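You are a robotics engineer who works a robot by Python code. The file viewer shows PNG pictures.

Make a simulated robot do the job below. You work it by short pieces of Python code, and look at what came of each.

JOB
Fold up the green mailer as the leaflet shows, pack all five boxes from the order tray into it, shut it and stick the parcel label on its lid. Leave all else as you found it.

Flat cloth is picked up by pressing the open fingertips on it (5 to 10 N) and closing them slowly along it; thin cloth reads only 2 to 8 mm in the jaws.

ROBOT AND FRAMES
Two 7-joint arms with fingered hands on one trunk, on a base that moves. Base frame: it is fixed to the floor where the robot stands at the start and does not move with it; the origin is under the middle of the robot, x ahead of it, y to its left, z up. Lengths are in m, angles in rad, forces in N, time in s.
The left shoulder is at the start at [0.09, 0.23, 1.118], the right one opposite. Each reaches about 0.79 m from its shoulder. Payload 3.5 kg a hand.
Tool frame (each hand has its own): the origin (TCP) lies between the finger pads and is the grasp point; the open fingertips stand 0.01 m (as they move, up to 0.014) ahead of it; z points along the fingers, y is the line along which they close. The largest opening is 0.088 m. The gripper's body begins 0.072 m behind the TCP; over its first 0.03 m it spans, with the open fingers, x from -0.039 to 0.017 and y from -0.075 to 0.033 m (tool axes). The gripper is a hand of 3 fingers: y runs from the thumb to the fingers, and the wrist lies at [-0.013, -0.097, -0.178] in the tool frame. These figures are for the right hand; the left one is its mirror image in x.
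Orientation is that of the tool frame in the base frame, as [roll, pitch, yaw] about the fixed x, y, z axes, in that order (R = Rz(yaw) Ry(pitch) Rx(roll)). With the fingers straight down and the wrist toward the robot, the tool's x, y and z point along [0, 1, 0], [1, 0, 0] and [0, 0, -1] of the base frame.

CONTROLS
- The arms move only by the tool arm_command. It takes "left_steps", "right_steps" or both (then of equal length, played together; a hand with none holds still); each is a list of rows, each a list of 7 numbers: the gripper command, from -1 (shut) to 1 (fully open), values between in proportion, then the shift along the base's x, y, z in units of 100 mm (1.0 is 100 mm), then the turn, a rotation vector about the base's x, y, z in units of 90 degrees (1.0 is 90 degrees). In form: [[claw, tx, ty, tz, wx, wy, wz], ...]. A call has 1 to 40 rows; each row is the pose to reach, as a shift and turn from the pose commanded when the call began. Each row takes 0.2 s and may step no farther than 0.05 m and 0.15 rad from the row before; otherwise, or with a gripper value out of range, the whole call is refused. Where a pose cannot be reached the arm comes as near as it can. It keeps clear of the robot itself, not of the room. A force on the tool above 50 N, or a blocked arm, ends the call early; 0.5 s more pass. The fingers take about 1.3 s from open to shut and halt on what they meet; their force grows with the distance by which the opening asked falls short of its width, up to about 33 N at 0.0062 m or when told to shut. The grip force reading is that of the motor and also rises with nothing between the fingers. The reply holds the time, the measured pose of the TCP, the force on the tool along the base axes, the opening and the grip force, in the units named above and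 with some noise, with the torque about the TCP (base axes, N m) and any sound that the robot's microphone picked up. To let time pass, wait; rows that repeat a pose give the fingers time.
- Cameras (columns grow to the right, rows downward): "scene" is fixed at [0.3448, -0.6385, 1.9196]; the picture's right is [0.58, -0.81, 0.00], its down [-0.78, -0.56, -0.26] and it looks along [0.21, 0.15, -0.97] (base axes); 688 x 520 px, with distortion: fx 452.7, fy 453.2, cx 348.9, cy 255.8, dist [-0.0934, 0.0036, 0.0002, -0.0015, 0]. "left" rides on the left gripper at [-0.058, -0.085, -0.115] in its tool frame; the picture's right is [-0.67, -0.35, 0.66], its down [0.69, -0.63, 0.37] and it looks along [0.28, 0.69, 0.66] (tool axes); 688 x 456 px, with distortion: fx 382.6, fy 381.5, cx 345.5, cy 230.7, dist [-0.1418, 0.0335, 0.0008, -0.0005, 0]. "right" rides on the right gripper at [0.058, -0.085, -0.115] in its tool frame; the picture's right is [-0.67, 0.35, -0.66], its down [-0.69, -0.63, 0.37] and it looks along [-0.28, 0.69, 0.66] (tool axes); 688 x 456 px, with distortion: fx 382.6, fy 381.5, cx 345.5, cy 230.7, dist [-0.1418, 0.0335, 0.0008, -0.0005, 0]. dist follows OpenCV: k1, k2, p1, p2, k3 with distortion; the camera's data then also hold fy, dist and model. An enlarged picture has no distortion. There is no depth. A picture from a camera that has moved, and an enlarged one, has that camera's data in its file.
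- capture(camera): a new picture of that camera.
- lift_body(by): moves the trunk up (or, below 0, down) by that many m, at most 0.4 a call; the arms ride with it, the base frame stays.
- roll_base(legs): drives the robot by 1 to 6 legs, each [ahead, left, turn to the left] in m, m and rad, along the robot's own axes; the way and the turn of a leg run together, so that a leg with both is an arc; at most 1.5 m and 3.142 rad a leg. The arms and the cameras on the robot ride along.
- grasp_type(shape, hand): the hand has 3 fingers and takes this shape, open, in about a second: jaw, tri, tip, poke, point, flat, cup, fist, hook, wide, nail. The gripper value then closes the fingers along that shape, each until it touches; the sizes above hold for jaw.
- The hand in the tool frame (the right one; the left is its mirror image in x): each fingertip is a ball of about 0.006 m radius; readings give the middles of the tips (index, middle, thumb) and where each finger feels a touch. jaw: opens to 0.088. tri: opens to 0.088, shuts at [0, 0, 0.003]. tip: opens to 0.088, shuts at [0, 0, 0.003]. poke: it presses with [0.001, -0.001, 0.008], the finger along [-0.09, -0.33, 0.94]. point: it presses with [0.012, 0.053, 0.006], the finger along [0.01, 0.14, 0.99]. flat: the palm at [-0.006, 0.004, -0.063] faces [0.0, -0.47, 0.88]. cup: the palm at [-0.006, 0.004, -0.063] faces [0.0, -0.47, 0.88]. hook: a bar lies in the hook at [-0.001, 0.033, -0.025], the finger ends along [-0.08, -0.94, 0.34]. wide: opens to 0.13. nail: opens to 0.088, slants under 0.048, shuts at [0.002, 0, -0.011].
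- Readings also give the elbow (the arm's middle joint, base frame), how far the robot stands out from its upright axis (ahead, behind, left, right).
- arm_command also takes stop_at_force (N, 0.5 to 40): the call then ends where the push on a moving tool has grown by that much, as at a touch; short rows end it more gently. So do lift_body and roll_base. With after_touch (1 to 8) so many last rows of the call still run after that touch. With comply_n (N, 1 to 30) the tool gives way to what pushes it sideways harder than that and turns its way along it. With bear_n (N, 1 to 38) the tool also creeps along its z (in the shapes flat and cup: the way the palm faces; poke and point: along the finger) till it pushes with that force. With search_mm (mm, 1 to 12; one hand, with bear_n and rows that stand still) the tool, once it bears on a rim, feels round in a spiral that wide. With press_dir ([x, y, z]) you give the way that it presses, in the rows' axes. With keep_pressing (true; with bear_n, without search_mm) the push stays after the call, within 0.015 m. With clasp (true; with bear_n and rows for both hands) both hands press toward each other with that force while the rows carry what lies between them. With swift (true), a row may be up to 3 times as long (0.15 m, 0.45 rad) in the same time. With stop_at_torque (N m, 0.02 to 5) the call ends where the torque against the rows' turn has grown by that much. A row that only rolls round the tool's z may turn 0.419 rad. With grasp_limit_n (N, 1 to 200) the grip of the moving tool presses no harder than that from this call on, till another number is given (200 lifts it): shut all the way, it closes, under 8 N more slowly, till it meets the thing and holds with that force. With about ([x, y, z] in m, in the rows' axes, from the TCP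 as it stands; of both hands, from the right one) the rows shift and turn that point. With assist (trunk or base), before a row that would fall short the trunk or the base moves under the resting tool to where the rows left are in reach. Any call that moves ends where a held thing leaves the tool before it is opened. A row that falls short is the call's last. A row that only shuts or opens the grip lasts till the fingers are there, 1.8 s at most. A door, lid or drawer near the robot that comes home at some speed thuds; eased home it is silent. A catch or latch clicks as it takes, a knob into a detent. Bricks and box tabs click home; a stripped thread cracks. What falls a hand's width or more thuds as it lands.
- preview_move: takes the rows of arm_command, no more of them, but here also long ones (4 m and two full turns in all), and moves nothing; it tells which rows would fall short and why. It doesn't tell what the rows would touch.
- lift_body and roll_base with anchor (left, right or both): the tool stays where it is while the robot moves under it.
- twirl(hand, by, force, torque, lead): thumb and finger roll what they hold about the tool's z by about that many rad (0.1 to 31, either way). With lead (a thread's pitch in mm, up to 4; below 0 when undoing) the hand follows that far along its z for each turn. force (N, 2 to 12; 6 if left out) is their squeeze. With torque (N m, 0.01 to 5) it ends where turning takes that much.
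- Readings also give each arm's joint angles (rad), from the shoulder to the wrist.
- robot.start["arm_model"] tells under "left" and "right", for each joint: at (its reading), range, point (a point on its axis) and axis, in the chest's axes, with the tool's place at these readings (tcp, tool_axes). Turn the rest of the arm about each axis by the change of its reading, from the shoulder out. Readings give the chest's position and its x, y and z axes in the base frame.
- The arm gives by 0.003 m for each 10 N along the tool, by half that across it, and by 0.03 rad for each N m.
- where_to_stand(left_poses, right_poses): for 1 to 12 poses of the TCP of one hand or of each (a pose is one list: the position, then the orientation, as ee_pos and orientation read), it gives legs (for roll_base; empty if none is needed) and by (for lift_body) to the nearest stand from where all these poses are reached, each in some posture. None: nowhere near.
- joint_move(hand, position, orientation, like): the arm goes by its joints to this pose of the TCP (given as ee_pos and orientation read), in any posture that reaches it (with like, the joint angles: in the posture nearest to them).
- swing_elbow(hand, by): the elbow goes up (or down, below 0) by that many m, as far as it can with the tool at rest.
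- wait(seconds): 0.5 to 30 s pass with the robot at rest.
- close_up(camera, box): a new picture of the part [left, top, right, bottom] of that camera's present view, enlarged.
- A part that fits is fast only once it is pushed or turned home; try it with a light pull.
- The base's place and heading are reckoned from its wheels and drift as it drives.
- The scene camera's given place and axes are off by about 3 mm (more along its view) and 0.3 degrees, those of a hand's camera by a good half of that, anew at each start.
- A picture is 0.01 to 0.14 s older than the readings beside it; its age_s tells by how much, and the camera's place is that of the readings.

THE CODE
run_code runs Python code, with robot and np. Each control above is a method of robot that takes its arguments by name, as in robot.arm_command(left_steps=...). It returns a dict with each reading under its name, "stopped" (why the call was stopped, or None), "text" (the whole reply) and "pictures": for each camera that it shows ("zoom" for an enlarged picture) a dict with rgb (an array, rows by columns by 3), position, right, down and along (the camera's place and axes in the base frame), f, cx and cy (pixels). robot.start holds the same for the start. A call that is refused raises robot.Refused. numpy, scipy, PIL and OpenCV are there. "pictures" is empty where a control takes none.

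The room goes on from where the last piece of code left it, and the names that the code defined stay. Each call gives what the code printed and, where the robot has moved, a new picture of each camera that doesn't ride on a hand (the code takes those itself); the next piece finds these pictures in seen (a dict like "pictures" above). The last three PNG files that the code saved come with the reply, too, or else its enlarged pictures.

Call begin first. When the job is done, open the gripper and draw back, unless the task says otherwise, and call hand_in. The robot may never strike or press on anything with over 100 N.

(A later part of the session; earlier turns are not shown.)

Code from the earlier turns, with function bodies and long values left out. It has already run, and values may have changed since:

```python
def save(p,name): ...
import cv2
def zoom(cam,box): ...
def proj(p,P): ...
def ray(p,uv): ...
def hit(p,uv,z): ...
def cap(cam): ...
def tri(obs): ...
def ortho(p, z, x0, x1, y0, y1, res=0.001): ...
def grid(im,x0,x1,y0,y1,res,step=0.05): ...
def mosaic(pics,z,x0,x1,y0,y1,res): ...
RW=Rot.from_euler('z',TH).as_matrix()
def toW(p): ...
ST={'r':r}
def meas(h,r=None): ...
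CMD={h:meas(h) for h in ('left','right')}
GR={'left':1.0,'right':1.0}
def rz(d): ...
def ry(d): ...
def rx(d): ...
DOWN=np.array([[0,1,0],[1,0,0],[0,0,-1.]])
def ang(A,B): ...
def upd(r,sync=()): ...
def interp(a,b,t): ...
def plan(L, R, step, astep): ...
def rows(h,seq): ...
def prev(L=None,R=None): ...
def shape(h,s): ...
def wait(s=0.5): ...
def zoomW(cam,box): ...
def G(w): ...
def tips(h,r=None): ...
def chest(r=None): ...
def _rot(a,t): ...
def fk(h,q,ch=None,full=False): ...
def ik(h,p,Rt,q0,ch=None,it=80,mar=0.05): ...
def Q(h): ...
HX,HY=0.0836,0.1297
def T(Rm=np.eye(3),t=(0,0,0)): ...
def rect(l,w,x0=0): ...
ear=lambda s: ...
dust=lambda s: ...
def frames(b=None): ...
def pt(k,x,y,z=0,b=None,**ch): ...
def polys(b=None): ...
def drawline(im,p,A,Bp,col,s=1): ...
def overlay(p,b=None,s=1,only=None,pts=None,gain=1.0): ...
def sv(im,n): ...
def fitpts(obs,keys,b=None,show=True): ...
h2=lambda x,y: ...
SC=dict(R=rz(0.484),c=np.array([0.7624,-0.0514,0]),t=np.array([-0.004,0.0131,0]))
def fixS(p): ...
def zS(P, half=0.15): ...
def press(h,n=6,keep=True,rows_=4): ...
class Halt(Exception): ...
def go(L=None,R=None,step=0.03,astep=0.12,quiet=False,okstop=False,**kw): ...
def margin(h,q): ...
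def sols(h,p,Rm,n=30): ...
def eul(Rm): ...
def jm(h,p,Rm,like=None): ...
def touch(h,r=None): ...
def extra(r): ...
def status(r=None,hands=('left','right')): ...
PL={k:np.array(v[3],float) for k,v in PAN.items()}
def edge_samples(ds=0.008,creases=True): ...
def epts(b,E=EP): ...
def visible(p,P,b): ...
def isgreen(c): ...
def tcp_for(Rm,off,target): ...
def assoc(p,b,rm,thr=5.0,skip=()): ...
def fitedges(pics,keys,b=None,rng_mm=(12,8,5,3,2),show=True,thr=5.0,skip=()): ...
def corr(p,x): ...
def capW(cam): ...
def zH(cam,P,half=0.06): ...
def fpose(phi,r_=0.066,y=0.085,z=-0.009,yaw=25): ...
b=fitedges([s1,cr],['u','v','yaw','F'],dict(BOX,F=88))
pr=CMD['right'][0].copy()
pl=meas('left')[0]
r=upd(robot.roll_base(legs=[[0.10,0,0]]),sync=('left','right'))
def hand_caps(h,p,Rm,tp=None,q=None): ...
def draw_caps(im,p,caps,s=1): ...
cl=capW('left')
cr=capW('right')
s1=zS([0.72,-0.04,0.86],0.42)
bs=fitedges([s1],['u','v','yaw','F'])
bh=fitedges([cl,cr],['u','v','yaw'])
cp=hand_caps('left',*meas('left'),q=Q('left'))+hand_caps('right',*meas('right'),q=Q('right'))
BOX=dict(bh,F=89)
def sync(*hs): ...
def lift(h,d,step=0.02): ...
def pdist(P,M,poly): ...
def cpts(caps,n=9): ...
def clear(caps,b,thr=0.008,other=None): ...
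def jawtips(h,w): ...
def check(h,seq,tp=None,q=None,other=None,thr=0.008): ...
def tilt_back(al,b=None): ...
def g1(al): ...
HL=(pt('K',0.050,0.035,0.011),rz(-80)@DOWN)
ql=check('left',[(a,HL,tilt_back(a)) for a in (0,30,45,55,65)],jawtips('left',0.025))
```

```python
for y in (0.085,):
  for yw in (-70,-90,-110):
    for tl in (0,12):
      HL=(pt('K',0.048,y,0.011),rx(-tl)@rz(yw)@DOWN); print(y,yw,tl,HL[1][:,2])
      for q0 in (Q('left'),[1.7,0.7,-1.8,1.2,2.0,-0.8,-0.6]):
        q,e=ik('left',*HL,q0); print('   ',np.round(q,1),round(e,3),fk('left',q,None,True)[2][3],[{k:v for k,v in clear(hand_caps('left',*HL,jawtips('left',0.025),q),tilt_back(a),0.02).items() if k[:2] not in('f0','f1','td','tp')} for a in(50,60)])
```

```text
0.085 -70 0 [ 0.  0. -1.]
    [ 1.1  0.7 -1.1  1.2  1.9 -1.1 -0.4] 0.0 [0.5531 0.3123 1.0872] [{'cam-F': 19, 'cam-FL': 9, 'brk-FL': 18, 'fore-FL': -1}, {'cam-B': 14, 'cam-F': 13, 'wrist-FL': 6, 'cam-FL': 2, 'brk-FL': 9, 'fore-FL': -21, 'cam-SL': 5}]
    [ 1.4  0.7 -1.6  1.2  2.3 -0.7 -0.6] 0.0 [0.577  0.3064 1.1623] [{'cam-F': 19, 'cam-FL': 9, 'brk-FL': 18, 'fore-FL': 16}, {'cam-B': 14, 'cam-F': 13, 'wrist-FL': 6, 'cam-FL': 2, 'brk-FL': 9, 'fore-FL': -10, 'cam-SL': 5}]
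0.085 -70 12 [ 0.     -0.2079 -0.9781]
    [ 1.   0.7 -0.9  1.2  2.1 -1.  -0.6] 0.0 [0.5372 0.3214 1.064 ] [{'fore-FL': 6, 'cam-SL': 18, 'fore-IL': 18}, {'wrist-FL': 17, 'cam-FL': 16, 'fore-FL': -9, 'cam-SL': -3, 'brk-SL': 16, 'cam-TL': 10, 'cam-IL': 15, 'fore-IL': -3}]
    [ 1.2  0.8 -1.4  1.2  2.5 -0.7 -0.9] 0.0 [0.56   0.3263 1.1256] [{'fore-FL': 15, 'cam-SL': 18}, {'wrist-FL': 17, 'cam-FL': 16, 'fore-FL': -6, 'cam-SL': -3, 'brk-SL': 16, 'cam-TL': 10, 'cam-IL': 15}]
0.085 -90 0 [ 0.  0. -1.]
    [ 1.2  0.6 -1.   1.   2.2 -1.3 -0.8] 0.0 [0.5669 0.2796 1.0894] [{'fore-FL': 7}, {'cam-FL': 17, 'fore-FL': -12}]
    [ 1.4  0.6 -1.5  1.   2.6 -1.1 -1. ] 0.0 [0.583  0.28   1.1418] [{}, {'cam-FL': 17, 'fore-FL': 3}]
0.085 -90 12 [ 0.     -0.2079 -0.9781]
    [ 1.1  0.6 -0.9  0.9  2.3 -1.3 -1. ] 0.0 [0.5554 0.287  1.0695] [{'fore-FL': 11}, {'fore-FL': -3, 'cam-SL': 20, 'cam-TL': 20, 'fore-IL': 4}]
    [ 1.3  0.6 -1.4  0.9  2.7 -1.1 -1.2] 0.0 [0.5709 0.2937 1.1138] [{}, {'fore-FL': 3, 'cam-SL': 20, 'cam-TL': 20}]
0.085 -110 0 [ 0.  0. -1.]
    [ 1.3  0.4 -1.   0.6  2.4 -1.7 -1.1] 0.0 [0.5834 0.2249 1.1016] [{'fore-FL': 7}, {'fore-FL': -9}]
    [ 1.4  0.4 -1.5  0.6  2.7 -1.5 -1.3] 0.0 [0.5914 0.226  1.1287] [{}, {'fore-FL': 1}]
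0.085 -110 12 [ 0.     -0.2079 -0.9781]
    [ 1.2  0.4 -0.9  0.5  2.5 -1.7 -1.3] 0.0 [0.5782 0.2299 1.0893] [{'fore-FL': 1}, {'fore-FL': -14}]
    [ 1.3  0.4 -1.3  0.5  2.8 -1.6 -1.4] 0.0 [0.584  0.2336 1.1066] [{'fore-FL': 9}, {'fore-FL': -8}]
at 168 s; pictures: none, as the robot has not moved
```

```python
HL=(pt('K',0.048,0.082,0.013),rx(-4)@rz(-88)@DOWN)
go(L=(HL[0]+[0,0,0.05],HL[1],G(0.025)),R=(g1(0)[0]+[0,0,0.06],g1(0)[1],G(0.03)))
r=upd(robot.swing_elbow(hand='left',by=0.07)); sync(); print(RW.T@np.array(r['left_elbow']))
go(L=HL,R=g1(0),step=0.015); press('left',22,rows_=6)
print(RW.T@np.array(ST['r']['left_elbow']))
for a in (50,55,60): print(a,clear(hand_caps('left',*meas('left'),q=Q('left')),tilt_back(a),0.02))
sv(overlay(capW('right'),s=1,pts=tips('right')),'a.png')
go(R=(None,None,-1),grasp_limit_n=12)
sv(overlay(capW('right'),s=1,pts=tips('right')),'b.png')
prev(R=[g1(a) for a in (15,30,45,55)])
```

```text
L p=[0.8072 0.0499 0.9144] d=[ 0.3 -1.5 -1.6] z=[-0.   -0.07 -1.  ] y=[ 0.04 -1.    0.07] F=[-0.4 -0.5  1.2] w=0.0248 gf=0.2 q=[ 1.2  0.7 -1.   1.1  2.2 -1.4 -0.7] 
R p=[ 0.591  -0.0774  0.9697] d=[-0.4  1.1 -3.3] z=[ 0. -0. -1.] y=[1.   0.01 0.  ] F=[-1.   0.2  0.6] w=0.0301 gf=0.0 q=[ 1.5  0.7 -1.5  2.4  1.6 -2.2  2.8] 
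[0.5784 0.3018 1.1791]
L p=[0.807  0.0529 0.8653] d=[ 0.1  1.5 -0.7] z=[-0.   -0.07 -1.  ] y=[ 0.04 -1.    0.07] F=[-0.1 -0.1  0.2] w=0.0248 gf=0.1 q=[ 1.3  0.7 -1.4  1.   2.5 -1.1 -1. ] 
R p=[ 0.5924 -0.0785  0.9163] d=[ 1.  -0.   3.3] z=[-0. -0. -1.] y=[ 1.    0.01 -0.  ] F=[ 0.2 -0.7 -0.7] w=0.0301 gf=0.1 q=[ 1.4  0.6 -1.6  2.3  1.4 -2.1  2.8] 
L p=[0.8068 0.0528 0.8643] d=[0. 0. 0.] z=[ 0.   -0.06 -1.  ] y=[ 0.04 -1.    0.06] F=[-1.5  4.  22.9] w=0.0255 gf=0.0 q=[ 1.3  0.7 -1.4  1.   2.5 -1.1 -1. ] touch: [-, -, [-0.0028, -0.0219, 0.0099]]
[0.5759 0.2853 1.1305]
50 {'f0d-K': 3, 'f1d-K': 3, 'tp-K': 19, 'td-K': 1, 'td-KL': 18, 'f1d-D': 15, 'f0d-table': 5, 'f1d-table': 5, 'td-table': 3}
55 {'f0d-K': 3, 'f1d-K': 3, 'tp-K': 19, 'td-K': 1, 'fore-FL': 10, 'td-KL': 18, 'f1d-D': 15, 'f0d-table': 5, 'f1d-table': 5, 'td-table': 3}
60 {'f0d-K': 3, 'f1d-K': 3, 'tp-K': 19, 'td-K': 1, 'cam-FL': 20, 'fore-FL': -1, 'td-KL': 18, 'f1d-D': 15, 'f0d-table': 5, 'f1d-table': 5, 'td-table': 3}
R p=[ 0.5916 -0.0778  0.917 ] d=[0.2 0.6 4. ] z=[ 0. -0. -1.] y=[1.   0.01 0.  ] F=[0.8 0.2 2. ] w=0.0 gf=11.7 q=[ 1.4  0.6 -1.6  2.3  1.4 -2.1  2.7] touch: [[0.005, 0.001, 0.0036], [-0.0103, 0.0028, 0.0034], [0.0005, -0.0029, 0.0029]]
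every row is in reach
right fingertips at the last pose, as now bent (base frame): [[0.657, -0.287, 1.023], [0.652, -0.301, 1.023], [0.65, -0.29, 1.032]]
at 177 s; pictures: scene, a.png, b.png
```

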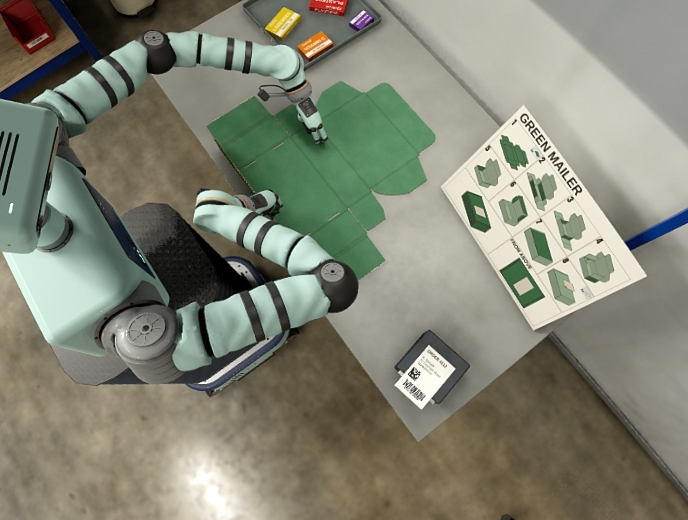

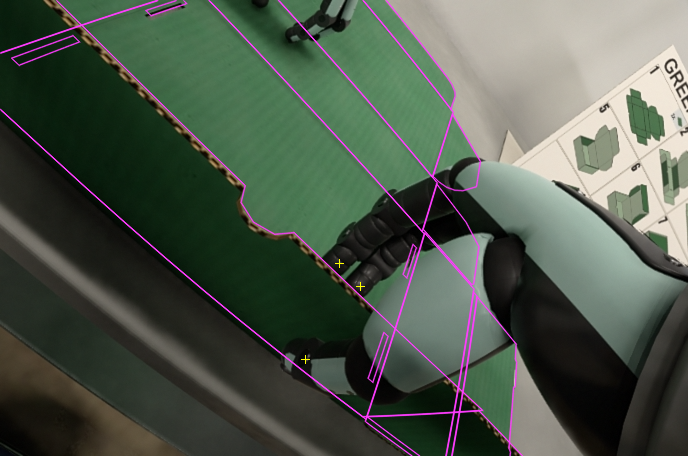

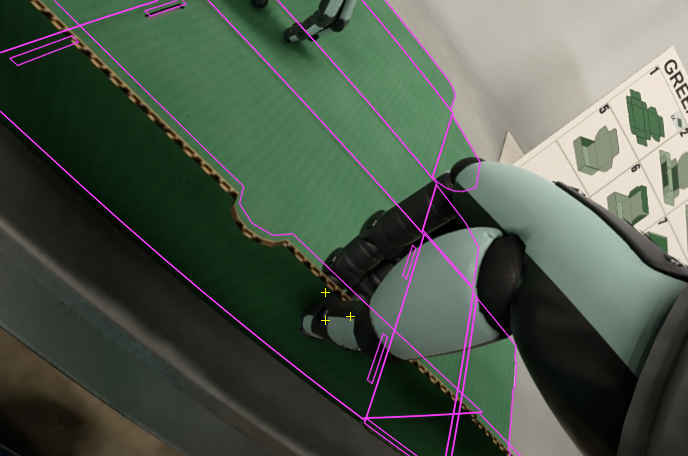

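```python
go(R=[g1(a) for a in range(3,31,3)],step=0.012)
status(hands=('left',))
s1=zS([0.76,-0.04,0.90],0.42); sv(overlay(s1,tilt_back(30)),'a.png')
if abs(ST['r']['right_wrist_force'][2])<8:
    go(R=[g1(a) for a in range(33,55,3)]+[g1(56)],step=0.012); wait(0.5); status()
    s1=zS([0.76,-0.04,0.90],0.42); sv(overlay(s1,tilt_back(56),s=1.5),'b.png'); sv(overlay(capW('left'),tilt_back(56)),'c.png')
```

```text
R p=[ 0.6443 -0.0801  0.9927] d=[ 0.2 -2.4  3.1] z=[-0.5  -0.01 -0.87] y=[ 0.87  0.01 -0.5 ] F=[-0.5  0.5 -3.2] w=0.0 gf=12.2 q=[ 1.5  0.7 -1.2  1.9  2.  -1.9  2.1] touch: [[0.0049, 0.0018, 0.003], [-0.0104, 0.0019, 0.0046], [0.0003, -0.0023, 0.0019]]
L p=[0.8081 0.0524 0.8644] d=[ 1.3 -0.4  0.1] z=[ 0.   -0.06 -1.  ] y=[ 0.04 -1.    0.06] F=[-1.2  2.5 20.9] w=0.0243 gf=0.1 q=[ 1.3  0.7 -1.4  1.   2.5 -1.1 -1. ] touch: [-, -, [-0.0026, -0.022, 0.0103]]
R p=[ 0.7159 -0.0788  1.0308] d=[ 0.3 -1.9  4. ] z=[-0.83 -0.01 -0.56] y=[ 0.56  0.01 -0.83] F=[-1.2 -1.9 -1.4] w=0.0 gf=11.9 q=[ 1.6  0.5 -1.3  1.   2.6 -2.2  1.7] touch: [[0.0052, 0.0011, 0.0038], [-0.0096, 0.0023, 0.005], [-0.0008, -0.0022, 0.002]]
L p=[0.8084 0.0509 0.8637] d=[ 1.6 -1.9 -0.6] z=[ 0.   -0.06 -1.  ] y=[ 0.04 -1.    0.06] F=[-1.5  1.8 23.1] w=0.0239 gf=0.1 q=[ 1.3  0.7 -1.4  1.   2.5 -1.1 -1. ] touch: [-, -, [-0.0031, -0.0216, 0.0094]]
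R p=[ 0.7158 -0.0788  1.0307] d=[ 0.2 -2.   3.9] z=[-0.82 -0.01 -0.57] y=[ 0.57  0.01 -0.82] F=[ 0.7 -1.2 -1. ] w=0.0 gf=11.3 q=[ 1.6  0.5 -1.3  1.   2.6 -2.2  1.7] touch: [[0.0042, 0.0008, 0.0043], [-0.0096, 0.0017, 0.004], [-0.0013, -0.0026, 0.0019]]
at 182 s; pictures: scene, a.png, b.png, c.png
```

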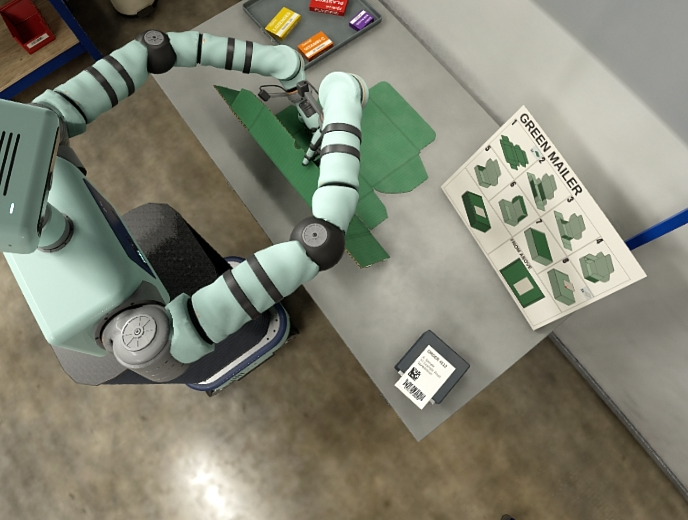

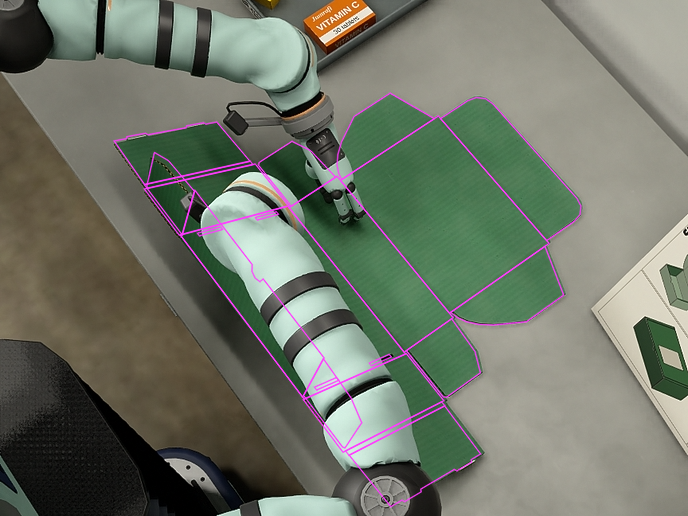

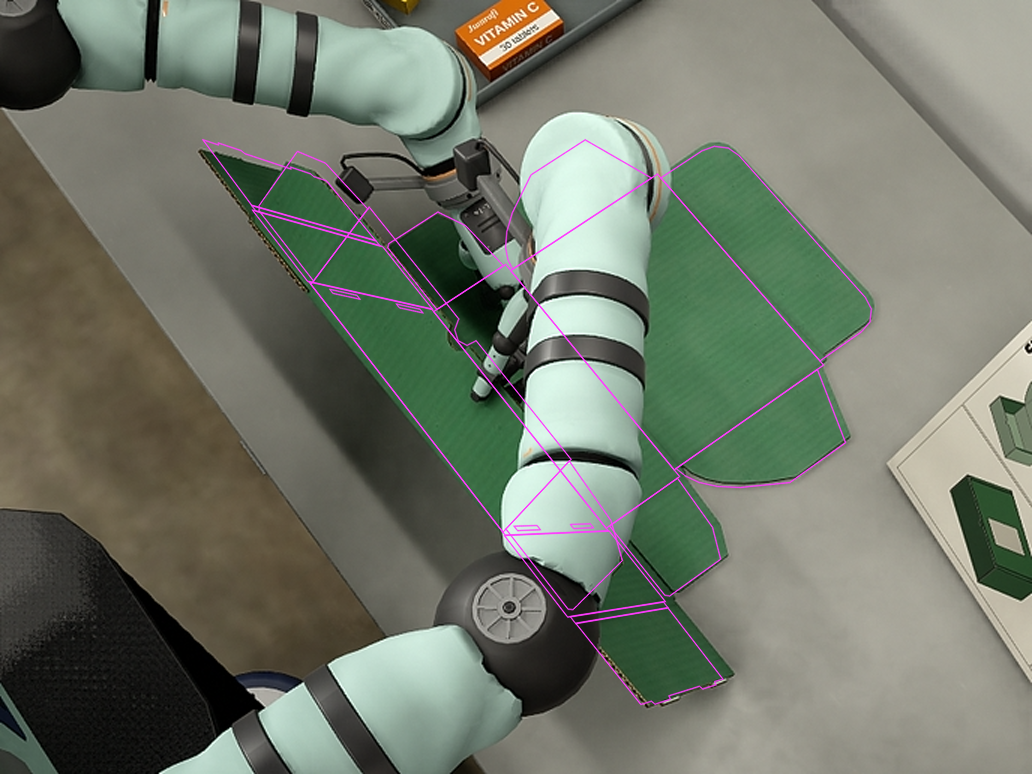

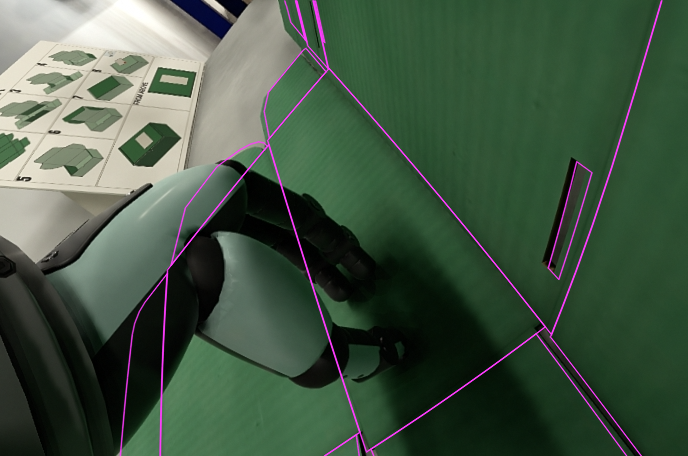

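```python
go(R=[g1(a) for a in range(53,28,-3)],step=0.012)
lift('left',[0,0.02,0.06])
go(L=([0.76,0.17,1.0],rz(-80)@DOWN))
def g1b(al):
    p,Rm=g1(al); return (p+[0,0,0.0],Rm)
go(R=[g1b(a) for a in range(27,-1,-3)],step=0.012); wait(0.5); status()
s1=zS([0.76,-0.04,0.90],0.42); cr=capW('right')
b=fitedges([s1,cr],['u','v','yaw','K','D'],dict(BOX,K=22,D=-3),rng_mm=(20,12,8,5,3,2)); sv(overlay(s1,b,s=1.5),'a.png'); sv(overlay(cr,b),'b.png')
```

```text
R p=[ 0.6421 -0.0795  0.9916] d=[ 0.4 -1.7  4.1] z=[-0.48 -0.01 -0.88] y=[ 0.88  0.01 -0.48] F=[ 0.5 -2.  -0.2] w=0.0 gf=11.9 q=[ 1.5  0.7 -1.3  1.9  2.  -1.9  2.1] touch: [[0.0039, 0.0007, 0.0027], [-0.01, 0.0021, 0.0039], [-0.0013, -0.0016, 0.0018]]
L p=[0.761  0.1686 1.0014] d=[ 1.  -1.4  1.4] z=[ 0.  0. -1.] y=[ 0.17 -0.99 -0.  ] F=[0.4 0.3 0.9] w=0.0233 gf=0.1 q=[ 1.4  1.2 -1.4  1.6  2.5 -1.1 -0.7] 
R p=[ 0.5918 -0.0795  0.9165] d=[ 0.4 -1.1  3.5] z=[ 0.  0. -1.] y=[1.   0.01 0.  ] F=[-0.2  0.2  4.9] w=0.0 gf=12.1 q=[ 1.4  0.6 -1.6  2.3  1.3 -2.1  2.8] touch: [[0.0053, 0.0012, 0.0026], [-0.0097, 0.0013, 0.0036], [0.0007, -0.0023, 0.0023]]
L p=[0.7605 0.1681 1.0014] d=[ 0.5 -1.9  1.4] z=[ 0.  0. -1.] y=[ 0.17 -0.99 -0.  ] F=[-0.2 -0.5  0.4] w=0.0233 gf=0.0 q=[ 1.4  1.2 -1.4  1.5  2.5 -1.1 -0.7] 
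R p=[ 0.5918 -0.0795  0.9165] d=[ 0.4 -1.1  3.5] z=[ 0.  0. -1.] y=[1.   0.01 0.  ] F=[-0.8  0.3  6.2] w=0.0 gf=12.4 q=[ 1.4  0.6 -1.6  2.3  1.4 -2.1  2.8] touch: [[0.0043, 0.0011, 0.0026], [-0.0102, 0.0015, 0.0031], [0.0006, -0.0016, 0.003]]
{'u': 0.6781, 'v': -0.0342, 'yaw': 0.6, 'K': 21.0, 'D': -1.2} n 332 med mm 0.28
at 191 s; pictures: scene, a.png, b.png
```

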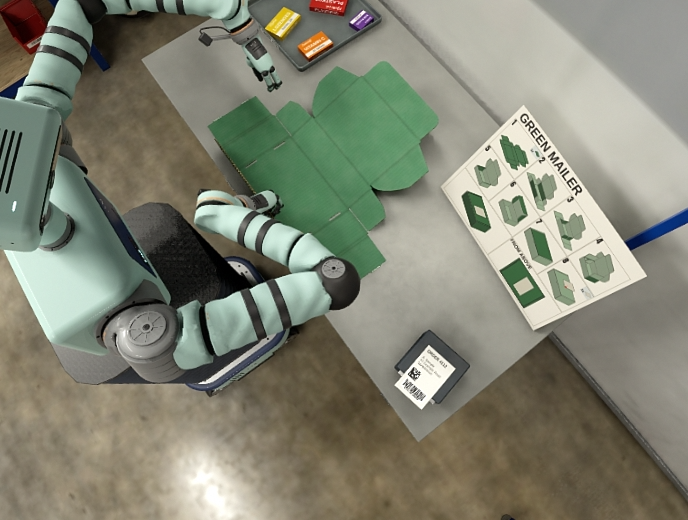

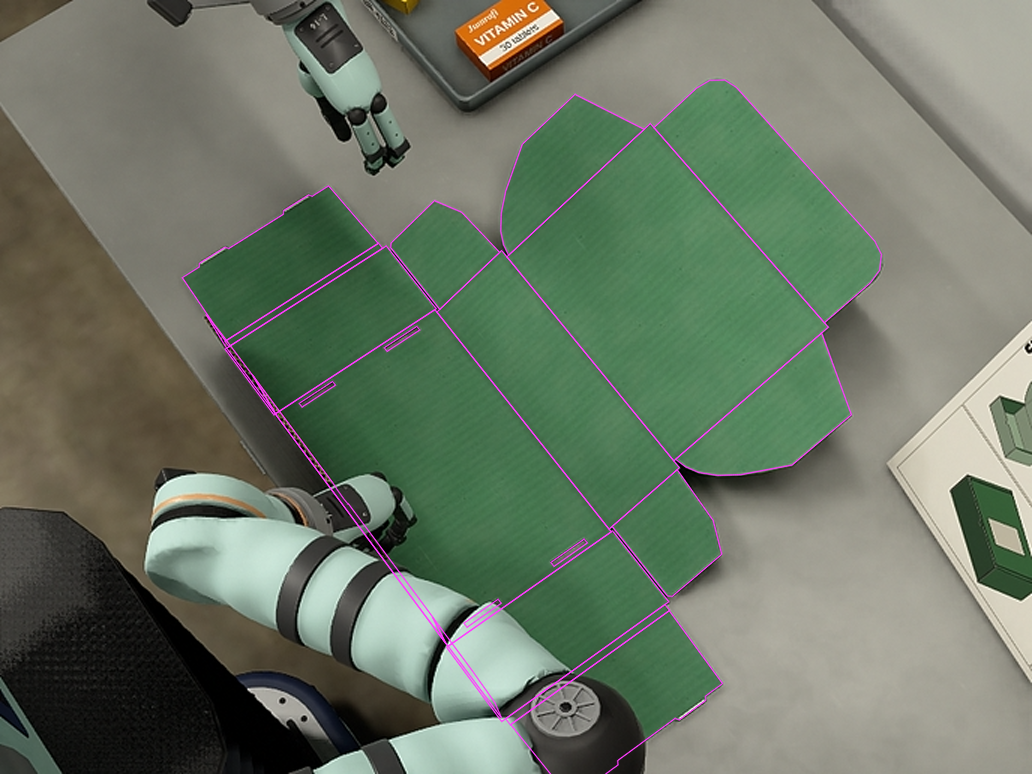

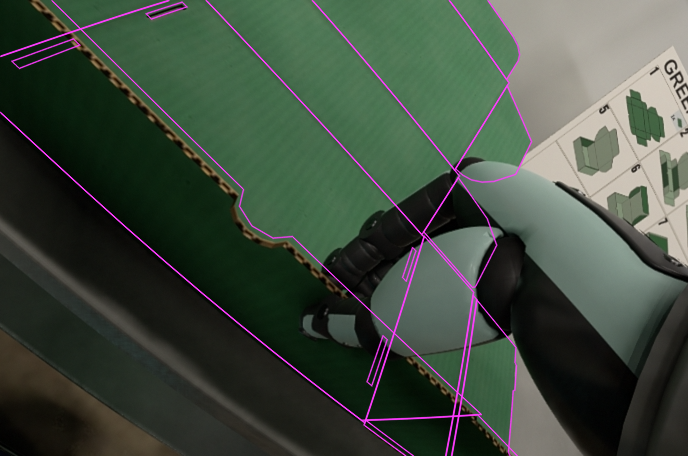

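```python
BOX=dict(b,D=0)
go(L=([0.70,0.03,0.93],rz(-80)@DOWN)); go(L=([0.70,0.03,0.866],None),step=0.015); press('left',20,rows_=5)
go(R=(None,None,G(0.03)),grasp_limit_n=200); lift('right',0.07)
def frame(z,y):
    z=np.array(z,float);z/=np.linalg.norm(z);y=np.array(y,float);y-=z*(y@z);y/=np.linalg.norm(y);return np.stack([np.cross(y,z),y,z],1)
def fork(phi,xx=0.02,yy=0.092,zz=-0.009,dD=0):
    pe=np.radians(np.interp(phi,[21,90],[48,90])); Rm=rz(BOX['yaw'])@frame([0,1,-0.12],[np.sin(pe),0,-np.cos(pe)])
    return (tcp_for(Rm,[-0.002,0.05,0.002],pt('DR',xx,yy,zz,K=phi,D=dD)),Rm)
oth=hand_caps('left',*meas('left'),q=Q('left'))
pre=([0.76,-0.32,1.0],rz(70)@ry(-30)@DOWN)
check('right',[('pre',pre,BOX),('out',fork(21,0.10,zz=-0.025),BOX),('in',fork(21,zz=-0.025),BOX)]+[(a,fork(a),dict(BOX,K=a)) for a in (21,40,60,80,90)],jawtips('right',0.088),other=oth)
print(clear(oth,dict(BOX,K=90,D=20),0.02))
prev(R=[pre,fork(21,0.10,zz=-0.025),fork(21),fork(50),fork(90)])
```

```text
L p=[0.7014 0.0282 0.9293] d=[ 1.4 -1.8 -0.7] z=[ 0.  0. -1.] y=[ 0.17 -0.99 -0.  ] F=[-0.5  0.3  0.9] w=0.0233 gf=0.0 q=[ 1.5  1.  -1.6  1.8  2.  -0.7 -0.3] 
L p=[0.7014 0.0294 0.8662] d=[ 1.4 -0.6  0.2] z=[-0.  0. -1.] y=[ 0.17 -0.99 -0.  ] F=[-0.4 -0.   0.6] w=0.0233 gf=0.1 q=[ 1.4  0.9 -1.6  1.7  1.9 -0.6 -0.3] 
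L p=[0.7014 0.028  0.8623] d=[0. 0. 0.] z=[ 0.  0. -1.] y=[ 0.17 -0.99 -0.  ] F=[-0.3  2.3 20. ] w=0.0258 gf=0.0 q=[ 1.4  0.9 -1.6  1.7  1.9 -0.6 -0.3] touch: [[-0.0088, 0.0191, 0.01], [0.0072, 0.0159, 0.0101], [-0.0033, -0.0236, 0.01]]
R p=[ 0.5907 -0.0808  0.9175] d=[-0.6 -2.4  4.5] z=[ 0.  0. -1.] y=[1.   0.01 0.  ] F=[ 0.8  0.5 -0.2] w=0.0273 gf=0.0 q=[ 1.4  0.6 -1.6  2.3  1.4 -2.1  2.8] 
pre [ 0.76 -0.32  1.  ] q [ 1.8  1.3 -2.3  1.5  0.3  1.1  0.7]  {}
out [ 0.896 -0.249  0.925] q [ 1.5  0.7 -2.5  0.7  0.7  1.1  2.9]  {}
in [ 0.895 -0.169  0.925] q [ 1.6  0.6 -2.4  0.9  0.8  0.9  2.8]  {'f0p-DR': -5, 'f0d-DR': 7, 'f1p-DR': 2}
21 [ 0.889 -0.169  0.94 ] q [ 1.6  0.7 -2.4  1.   0.8  0.8  2.8]  {'f0p-DR': -8, 'f0d-DR': -8, 'f1p-DR': -8, 'f1d-DR': -1}
40 [ 0.857 -0.17   0.982] q [ 1.7  0.9 -2.3  1.3  1.   0.7  2.4]  {'f0p-DR': -8, 'f0d-DR': -7, 'f1p-DR': -8, 'f1d-DR': -1}
60 [ 0.809 -0.172  1.013] q [ 1.6  1.1 -2.   1.6  1.2  0.6  2. ]  {'f0p-DR': -8, 'f0d-DR': -5, 'f1p-DR': -8, 'f1d-DR': -1}
80 [ 0.752 -0.174  1.026] q [ 1.4  1.3 -1.9  1.9  1.3  0.6  1.5]  {'f0p-DR': -7, 'f0d-DR': -2, 'f1p-DR': -8, 'f1d-DR': -1}
90 [ 0.722 -0.174  1.025] q [ 1.4  1.3 -1.8  2.   1.3  0.7  1.2]  {'f0p-DR': -9, 'f0d-DR': 0, 'f1p-DR': -8, 'f1d-DR': 0}
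{'f0d-B': 0, 'f1d-B': -1, 'tp-B': 20, 'td-B': 1, 'wrist-D': -11, 'fore-D': -1, 'wrist-U': 17, 'fore-U': 14, 'wrist-DL': -22, 'fore-DL': -24, 'f0d-table': 2, 'f1d-table': 1, 'td-table': 3}
every row is in reach
right fingertips at the last pose, as now bent (base frame): [[0.658, -0.387, 1.029], [0.657, -0.389, 1.015], [0.617, -0.376, 1.023]]
at 200 s; pictures: scene
```

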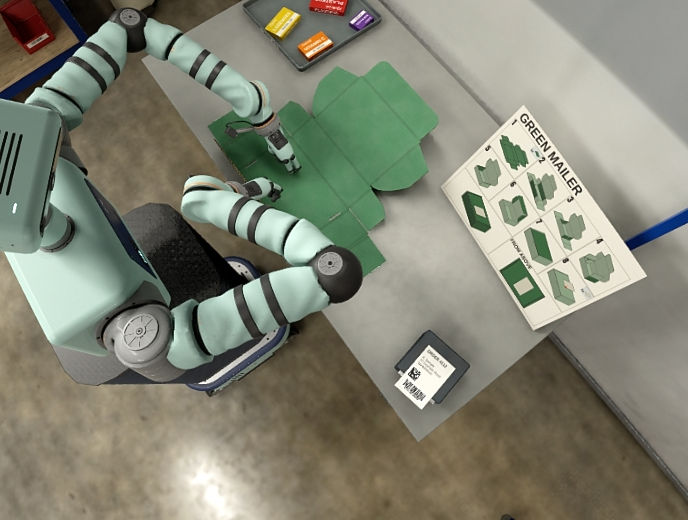

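```python
print(clear(oth,dict(BOX,K=74,D=17),0.03))
go(R=[([0.66,-0.25,1.02],rz(30)@DOWN,1.0),pre],step=0.035,astep=0.13)
go(R=[fork(21,0.10,zz=-0.028)],step=0.03,astep=0.13)
sv(overlay(capW('right'),pts=tips('right')),'a.png')
go(R=[fork(21,0.025,zz=-0.028)],step=0.015)
sv(overlay(capW('right'),pts=tips('right')),'b.png')
```

```text
{'f0d-B': 0, 'f1d-B': -1, 'tp-B': 20, 'td-B': 1, 'f0d-table': 2, 'f1d-table': 1, 'tp-table': 22, 'td-table': 3}
R p=[ 0.7605 -0.3189  0.9993] d=[ 0.5  1.1 -0.7] z=[ 0.17  0.47 -0.87] y=[0.3  0.81 0.5 ] F=[0.4 0.8 0.9] w=0.086 gf=0.0 q=[ 0.7  1.2 -0.6  1.5  2.8 -1.1 -1. ] 
R p=[ 0.8993 -0.2471  0.9222] d=[ 2.4  1.5 -0.4] z=[-0.02  0.99 -0.12] y=[ 0.75 -0.07 -0.66] F=[ 0.4  0.  -0.5] w=0.086 gf=0.1 q=[ 1.   0.7 -0.7  0.7  2.5 -1.1  1. ] 
R p=[ 0.8978 -0.1707  0.921 ] d=[ 1.8  2.9 -1.6] z=[-0.01  0.99 -0.12] y=[ 0.75 -0.07 -0.66] F=[0.8 0.6 0.6] w=0.086 gf=0.1 q=[ 1.   0.7 -0.8  0.9  2.3 -0.9  1.1] touch: [[0.0112, 0.0245, -0.0491], -, -]
at 209 s; pictures: scene, a.png, b.png
```

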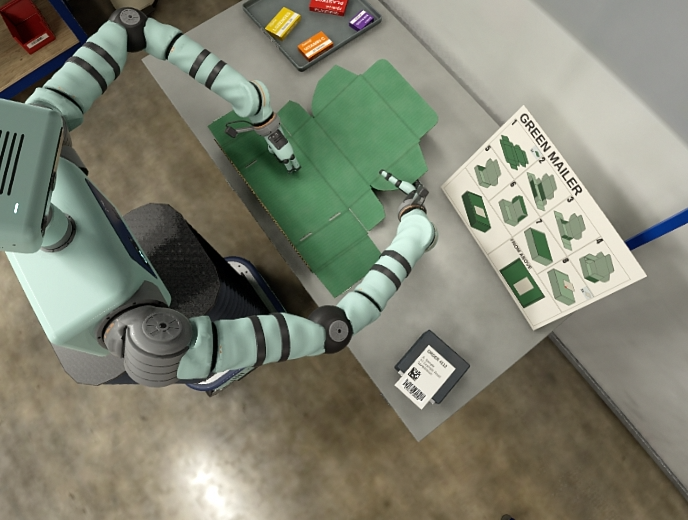

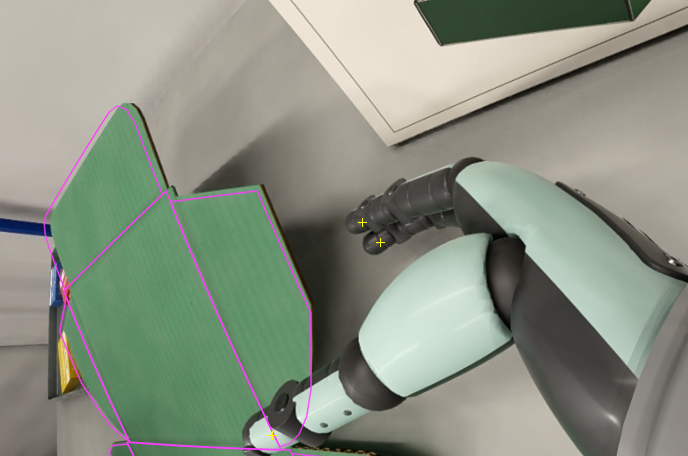

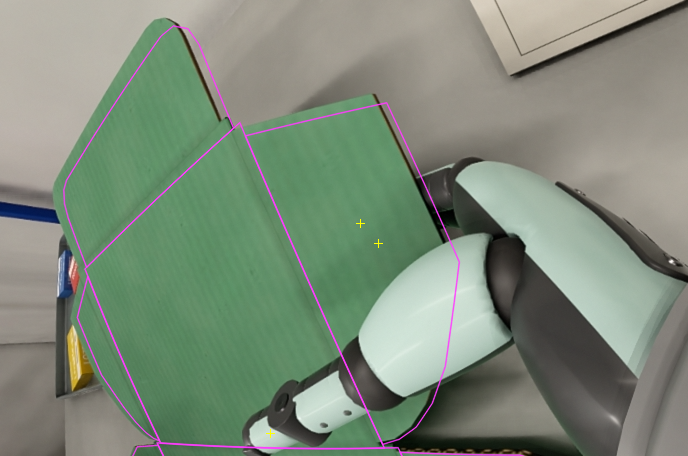

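```python
go(R=[fork(a,0.025,zz=-0.016) for a in range(22,51,4)],step=0.013)
status(hands=('left',))
s1=zS([0.76,-0.04,0.92],0.42); cr=capW('right')
b=fitedges([s1,cr],['u','v','yaw','K','D','DR'],dict(BOX,K=45,D=12,DR=12),rng_mm=(20,12,8,5,3,2)); sv(overlay(s1,b,s=1.5),'a.png'); sv(overlay(cr,b),'b.png')
```

```text
R p=[ 0.8439 -0.1738  0.9934] d=[ 3.8  2.  -1.9] z=[-0.02  0.99 -0.11] y=[ 0.91 -0.03 -0.41] F=[ 1.2 -0.2 -1.9] w=0.0843 gf=0.0 q=[ 0.8  0.9 -0.7  1.4  2.1 -0.6  1.1] touch: [[0.0105, 0.0262, -0.0462], -, -]
L p=[0.7017 0.0267 0.8628] d=[ 0.3 -1.3  0.5] z=[ 0.  0. -1.] y=[ 0.17 -0.99 -0.  ] F=[ 1.2  1.5 19.8] w=0.0253 gf=0.1 q=[ 1.4  0.9 -1.6  1.7  1.9 -0.6 -0.4] touch: [[-0.0089, 0.0184, 0.0104], [0.0066, 0.0171, 0.0098], [-0.003, -0.0216, 0.0102]]
{'u': 0.6795, 'v': -0.0343, 'yaw': 0.7, 'K': 49.1, 'D': 2.3, 'DR': 15.2} n 431 med mm 0.76
at 212 s; pictures: scene, a.png, b.png
```

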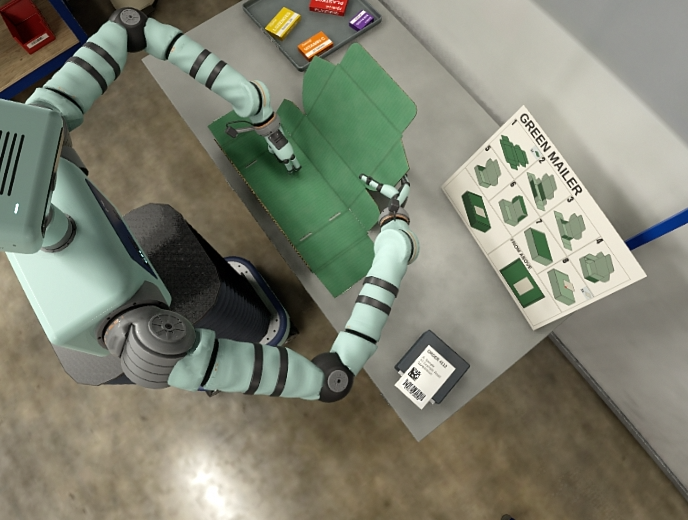

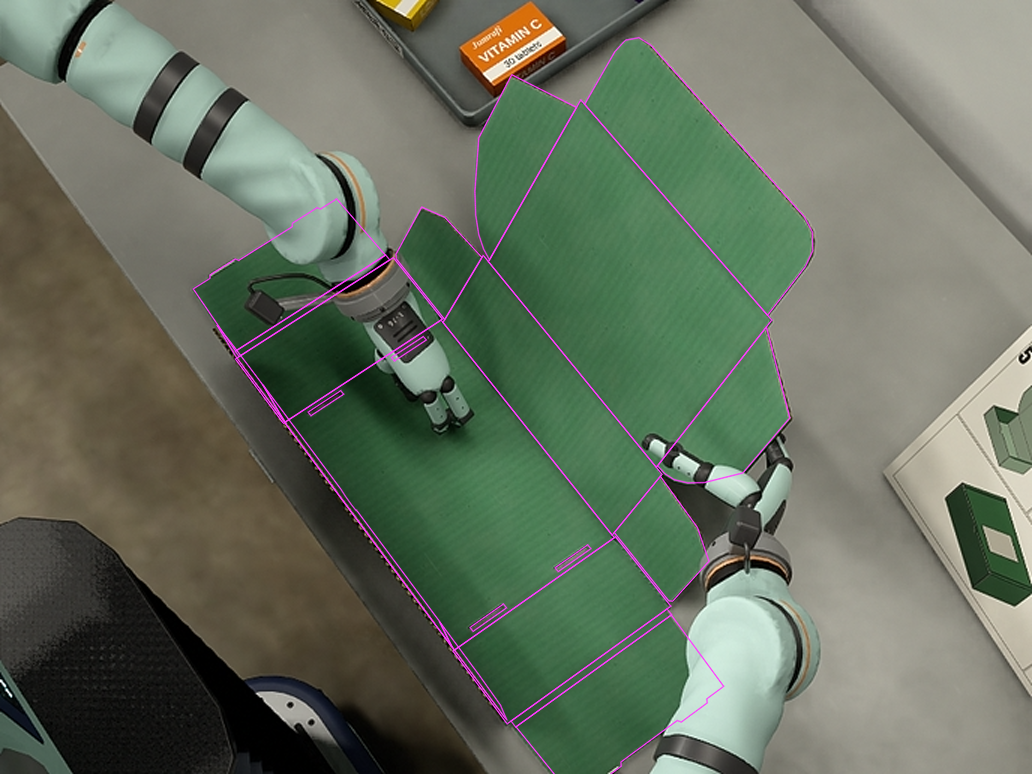

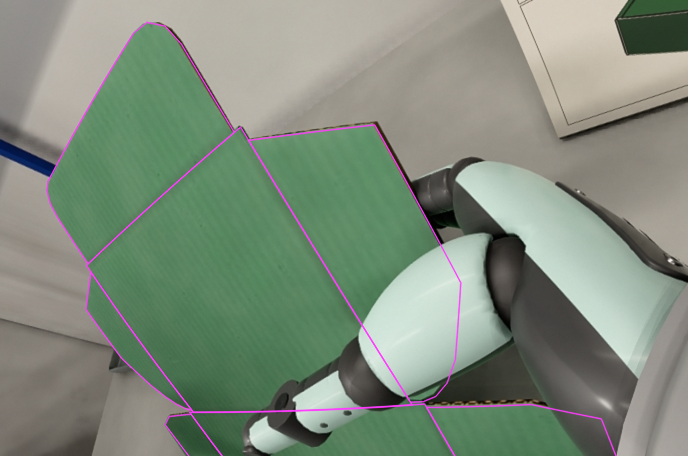

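```python
BOX=dict(BOX,u=b['u'],v=b['v'],yaw=b['yaw'])
go(R=[fork(a,0.025,zz=-0.016) for a in range(54,83,4)],step=0.013)
s1=zS([0.76,-0.04,0.95],0.42); cr=capW('right')
b=fitedges([s1,cr],['u','v','yaw','K','D','DR'],dict(BOX,K=80,D=3,DR=18),rng_mm=(20,12,8,5,3,2)); sv(overlay(cr,b),'b.png')
res=[]
for x in (-0.05,-0.04,-0.03):
 for y in (0.10,):
  for tl in (20,30,38):
   for yw in (-85,-95,-105):
    Rm=rz(yw)@ry(-tl)@DOWN; p=pt('B',x,y,0.011); q,e=ik('left',p,Rm,Q('left'))
    cp=hand_caps('left',p,Rm,jawtips('left',0.008),q); c={}
    for K in (110,133):
        for k,v in clear(cp,dict(BOX,K=K,D=5),0.012).items():
            if not(k[:2] in('f0','f1','td','tp') and k.split('-')[1] in('B','table','SL')): c[k]=min(v,c.get(k,99))
    print(x,y,tl,yw,np.round(q,1),round(e,3),c)
```

```text
R p=[ 0.7575 -0.1791  1.0247] d=[ 2.8 -0.4 -0.7] z=[-0.02  0.99 -0.12] y=[ 1.    0.01 -0.09] F=[ 1.7 -0.4 -1.2] w=0.085 gf=0.0 q=[ 0.5  1.  -0.5  1.8  2.  -0.4  0.8] touch: [[0.008, 0.026, -0.0433], -, -]
{'u': 0.6802, 'v': -0.0343, 'yaw': 0.6, 'K': 77.8, 'D': 5.6, 'DR': 12.8} n 424 med mm 0.86
-0.05 0.1 20 -85 [ 0.9  1.1 -1.3  1.9  2.3 -0.6 -1.1] 0.0 {'tbase-FL': 10, 'palm-D': 9, 'wrist-DL': -21, 'palm-DL': 0}
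-0.05 0.1 20 -95 [ 0.9  1.1 -1.2  1.8  2.4 -0.8 -1.2] 0.0 {'palm-D': 6, 'wrist-DL': -24, 'palm-DL': -9, 'tbase-DL': 12}
-0.05 0.1 20 -105 [ 0.9  1.  -1.2  1.7  2.6 -1.  -1.2] 0.0 {'wrist-DL': -22, 'fore-DL': 11, 'palm-D': 2, 'palm-DL': -18, 'tbase-DL': 4}
-0.05 0.1 30 -85 [ 0.7  1.1 -1.   1.8  2.5 -0.7 -1.3] 0.0 {'wrist-FL': 12, 'tbase-FL': 8, 'wrist-DL': 1}
-0.05 0.1 30 -95 [ 0.7  1.  -1.1  1.7  2.6 -0.9 -1.4] 0.0 {'palm-D': 11, 'wrist-DL': -7, 'palm-DL': 2}
-0.05 0.1 30 -105 [ 0.8  1.  -1.1  1.6  2.7 -1.2 -1.4] 0.0 {'palm-D': 8, 'wrist-DL': -8, 'palm-DL': -7, 'tbase-DL': 11}
-0.05 0.1 38 -85 [ 0.5  1.  -0.9  1.8  2.7 -0.8 -1.5] 0.0 {'wrist-FL': 7, 'tbase-FL': 7, 'tbase-SL': 10}
-0.05 0.1 38 -95 [ 0.6  1.  -1.   1.6  2.8 -1.  -1.5] 0.0 {'tbase-SL': 10, 'wrist-DL': 10, 'palm-DL': 12}
-0.05 0.1 38 -105 [ 0.7  0.9 -0.9  1.5  2.8 -1.3 -1.4] 0.0 {'tbase-SL': 10, 'wrist-DL': 8, 'palm-DL': 2}
-0.04 0.1 20 -85 [ 0.9  1.1 -1.2  1.9  2.3 -0.6 -1.1] 0.0 {'palm-D': 2, 'wrist-DL': -22, 'palm-DL': -6}
-0.04 0.1 20 -95 [ 0.9  1.  -1.2  1.8  2.5 -0.8 -1.2] 0.0 {'wrist-DL': -21, 'palm-D': -1, 'palm-DL': -16, 'tbase-DL': 5}
-0.04 0.1 20 -105 [ 1.   1.  -1.2  1.7  2.6 -1.  -1.2] 0.0 {'wrist-DL': -15, 'fore-DL': 9, 'palm-D': -4, 'palm-DL': -22, 'tbase-DL': -2}
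-0.04 0.1 30 -85 [ 0.7  1.  -1.   1.8  2.5 -0.7 -1.3] 0.0 {'palm-D': 9, 'wrist-DL': -2, 'palm-DL': 6}
-0.04 0.1 30 -95 [ 0.8  1.  -1.1  1.7  2.7 -0.9 -1.3] 0.0 {'palm-D': 5, 'wrist-DL': -6, 'palm-DL': -4}
-0.04 0.1 30 -105 [ 0.8  0.9 -1.1  1.5  2.8 -1.2 -1.4] 0.0 {'wrist-DL': -3, 'palm-D': 1, 'f1p-D': 11, 'palm-DL': -12, 'tbase-DL': 5}
-0.04 0.1 38 -85 [ 0.5  1.  -0.9  1.7  2.7 -0.8 -1.4] 0.0 {'tbase-SL': 10, 'palm-DL': 10}
-0.04 0.1 38 -95 [ 0.7  0.9 -1.   1.6  2.8 -1.1 -1.4] 0.0 {'tbase-SL': 10, 'wrist-DL': 10, 'palm-DL': 5}
-0.04 0.1 38 -105 [ 0.7  0.8 -0.9  1.4  2.8 -1.4 -1.3] 0.0 {'tbase-SL': 10, 'wrist-KL': 8, 'palm-D': 8, 'wrist-DL': 11, 'palm-DL': -4, 'f1p-DL': 12}
-0.03 0.1 20 -85 [ 0.9  1.1 -1.2  1.8  2.3 -0.6 -1.1] 0.0 {'palm-D': -5, 'f1p-D': 6, 'wrist-DL': -22, 'palm-DL': -13, 'tbase-DL': 6, 'f1p-DL': 12}
-0.03 0.1 20 -95 [ 0.9  1.  -1.2  1.7  2.5 -0.9 -1.2] 0.0 {'wrist-DL': -17, 'palm-D': -7, 'f1p-D': 6, 'palm-DL': -21, 'tbase-DL': -2}
-0.03 0.1 20 -105 [ 1.   1.  -1.2  1.6  2.6 -1.1 -1.2] 0.0 {'wrist-DL': -14, 'fore-DL': 8, 'palm-D': -10, 'f1p-D': 6, 'palm-DL': -20, 'tbase-DL': -9}
-0.03 0.1 30 -85 [ 0.7  1.  -1.   1.8  2.5 -0.7 -1.3] 0.0 {'palm-D': 3, 'f1p-D': 8, 'wrist-DL': -4, 'palm-DL': -1, 'f1p-DL': 8}
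-0.03 0.1 30 -95 [ 0.8  1.  -1.1  1.6  2.7 -1.  -1.3] 0.0 {'palm-D': 0, 'f1p-D': 6, 'wrist-DL': -3, 'palm-DL': -10, 'tbase-DL': 7, 'f1p-DL': 7}
-0.03 0.1 30 -105 [ 0.9  0.9 -1.1  1.5  2.8 -1.2 -1.4] 0.0 {'wrist-DL': 3, 'palm-D': -4, 'f1p-D': 5, 'palm-DL': -17, 'tbase-DL': -1, 'f1p-DL': 6}
-0.03 0.1 38 -85 [ 0.6  1.  -0.9  1.7  2.7 -0.9 -1.4] 0.0 {'tbase-SL': 10, 'palm-DL': 4, 'f1p-DL': 11}
-0.03 0.1 38 -95 [ 0.7  0.9 -1.   1.5  2.8 -1.1 -1.4] 0.0 {'tbase-SL': 10, 'palm-D': 8, 'f1p-D': 9, 'palm-DL': -2, 'f1p-DL': 8}
-0.03 0.1 38 -105 [ 0.7  0.8 -0.9  1.4  2.8 -1.4 -1.3] 0.0 {'wrist-KL': 3, 'tbase-SL': 10, 'palm-D': 4, 'f1p-D': 5, 'palm-DL': -10, 'tbase-DL': 10, 'f1p-DL': 5}
at 214 s; pictures: scene, b.png
```

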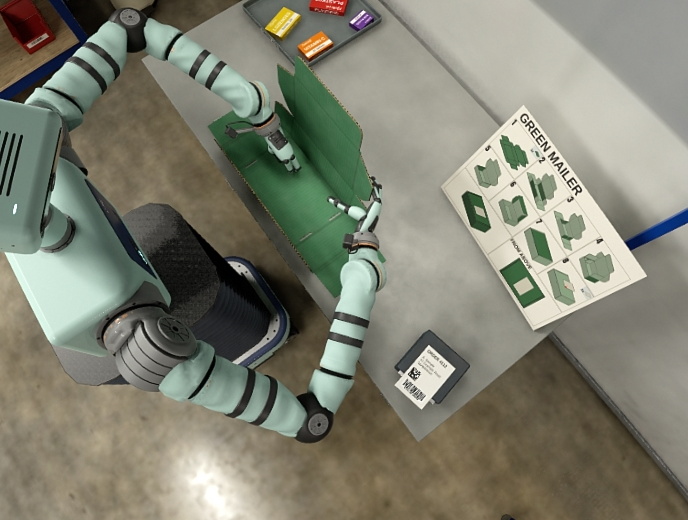

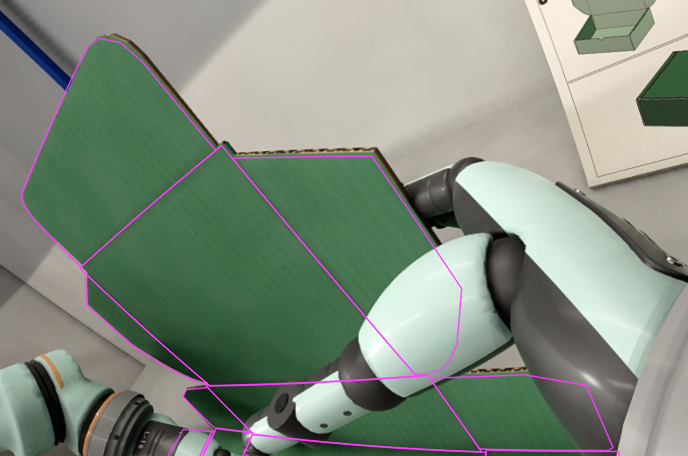

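```python
def press(h,n=6,keep=True,rows_=4,d=None):
    kw={h+'_steps':[[GR[h],0,0,0,0,0,0]]*rows_}
    if d is not None: kw['press_dir']=list(map(float,RW@np.array(d,float)))
    r=upd(robot.arm_command(**kw,bear_n=n,keep_pressing=keep),sync=(h,)); status(hands=(h,)); return r
BOX=dict(BOX,u=b['u'],v=b['v'],yaw=b['yaw'])
go(R=[fork(a,0.025,zz=-0.016) for a in range(78,45,-4)],step=0.013)
lift('left',0.04)
RLo=rz(-90)@ry(-38)@DOWN; pLo=pt('B',-0.048,0.104,0.011)
go(L=[(pt('B',-0.01,0.10,0.05),RLo,G(0.008)),(pLo+[0,0,0.025],None,None)],step=0.02)
go(L=(pLo+[0,0,-0.005],None),step=0.003,stop_at_force=3)
press('left',22,rows_=6,d=[0,0,-1])
def fork(phi,xx=0.02,yy=0.092,zz=-0.009,dD=0):
    pe=np.radians(np.interp(phi,[21,90,140],[48,90,110])); Rm=rz(BOX['yaw'])@frame([0,1,-0.12],[np.sin(pe),0,-np.cos(pe)])
    return (tcp_for(Rm,[-0.002,0.05,0.002],pt('DR',xx,yy,zz,K=phi,D=dD)),Rm)
oth=hand_caps('left',*meas('left'),q=Q('left')); print(clear(oth,dict(BOX,K=132,D=7),0.015))
check('right',[(a,fork(a,0.025,0.085,zz=-0.016),dict(BOX,K=a-4,D=6,DR=14)) for a in (60,90,110,125,136)],jawtips('right',0.088),other=oth)
prev(R=[fork(a,0.025,0.085,zz=-0.016) for a in (60,90,110,125,136)])
s1=zS([0.70,-0.04,0.92],0.36); sv(overlay(s1,dict(BOX,K=48),s=1.5),'a.png')
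```

```text
R p=[ 0.8528 -0.1753  0.988 ] d=[ 1.9  0.5 -0.4] z=[-0.01  0.99 -0.11] y=[ 0.89 -0.04 -0.45] F=[ 0.3 -1.   0.2] w=0.0855 gf=0.1 q=[ 0.8  0.9 -0.7  1.4  2.2 -0.6  1.1] touch: [[0.0095, 0.0241, -0.0468], -, -]
L p=[0.6317 0.0694 0.8875] d=[ 0.5  0.2 -1.5] z=[ 0.01 -0.61 -0.79] y=[ 0.   -0.79  0.61] F=[0.3 0.3 0.2] w=0.0071 gf=0.0 q=[ 0.5  0.9 -0.7  1.8  2.6 -1.  -1.2] 
  >> stopped in row 8 (left hand): the force on the tool changed by as much as was asked; the commanded pose now lies on the row's line, as far along as the tool got
L p=[0.6306 0.0695 0.8678] d=[0. 0. 0.] z=[ 0.01 -0.61 -0.79] y=[ 0.   -0.79  0.61] F=[0.2 0.3 2.7] w=0.007 gf=0.2 q=[ 0.5  0.9 -0.7  1.7  2.6 -1.  -1.3] touch: [-, -, [-0.0029, -0.0116, 0.0105]]
L p=[0.6311 0.071  0.8626] d=[0. 0. 0.] z=[ 0.01 -0.62 -0.79] y=[ 0.   -0.79  0.62] F=[-0.7  5.4 21.7] w=0.0085 gf=0.0 q=[ 0.5  0.9 -0.7  1.7  2.6 -1.1 -1.3] touch: [-, -, [-0.0047, -0.0054, 0.0077]]
{'f0d-B': 6, 'f1d-B': 7, 'tp-B': 7, 'td-B': 0, 'tbase-SL': 9, 'tp-SL': 5, 'td-SL': 5, 'palm-DL': 15, 'tbase-table': 11, 'f0d-table': 8, 'f1d-table': 9, 'tp-table': 7, 'td-table': 2}
60 [ 0.814 -0.177  1.004] q [ 0.7  0.9 -0.7  1.6  2.1 -0.5  1. ]  {'f0p-DR': 6}
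90 [ 0.731 -0.18   1.018] q [ 0.4  0.9 -0.4  1.9  2.1 -0.4  0.6]  {}
110 [ 0.675 -0.181  1.007] q [ 0.1  0.8 -0.3  2.   2.1 -0.5  0.4]  {}
125 [ 0.636 -0.182  0.986] q [-0.   0.7 -0.2  2.1  2.2 -0.6  0.1]  {'f1d-DR': 8}
136 [ 0.611 -0.183  0.964] q [-0.1  0.6 -0.1  2.   2.3 -0.7 -0.1]  {'f1d-DR': 7}
every row is in reach
right fingertips at the last pose, as now bent (base frame): [[0.565, -0.363, 0.981], [0.578, -0.369, 0.971], [0.482, -0.346, 0.948]]
at 225 s; pictures: scene, a.png
```

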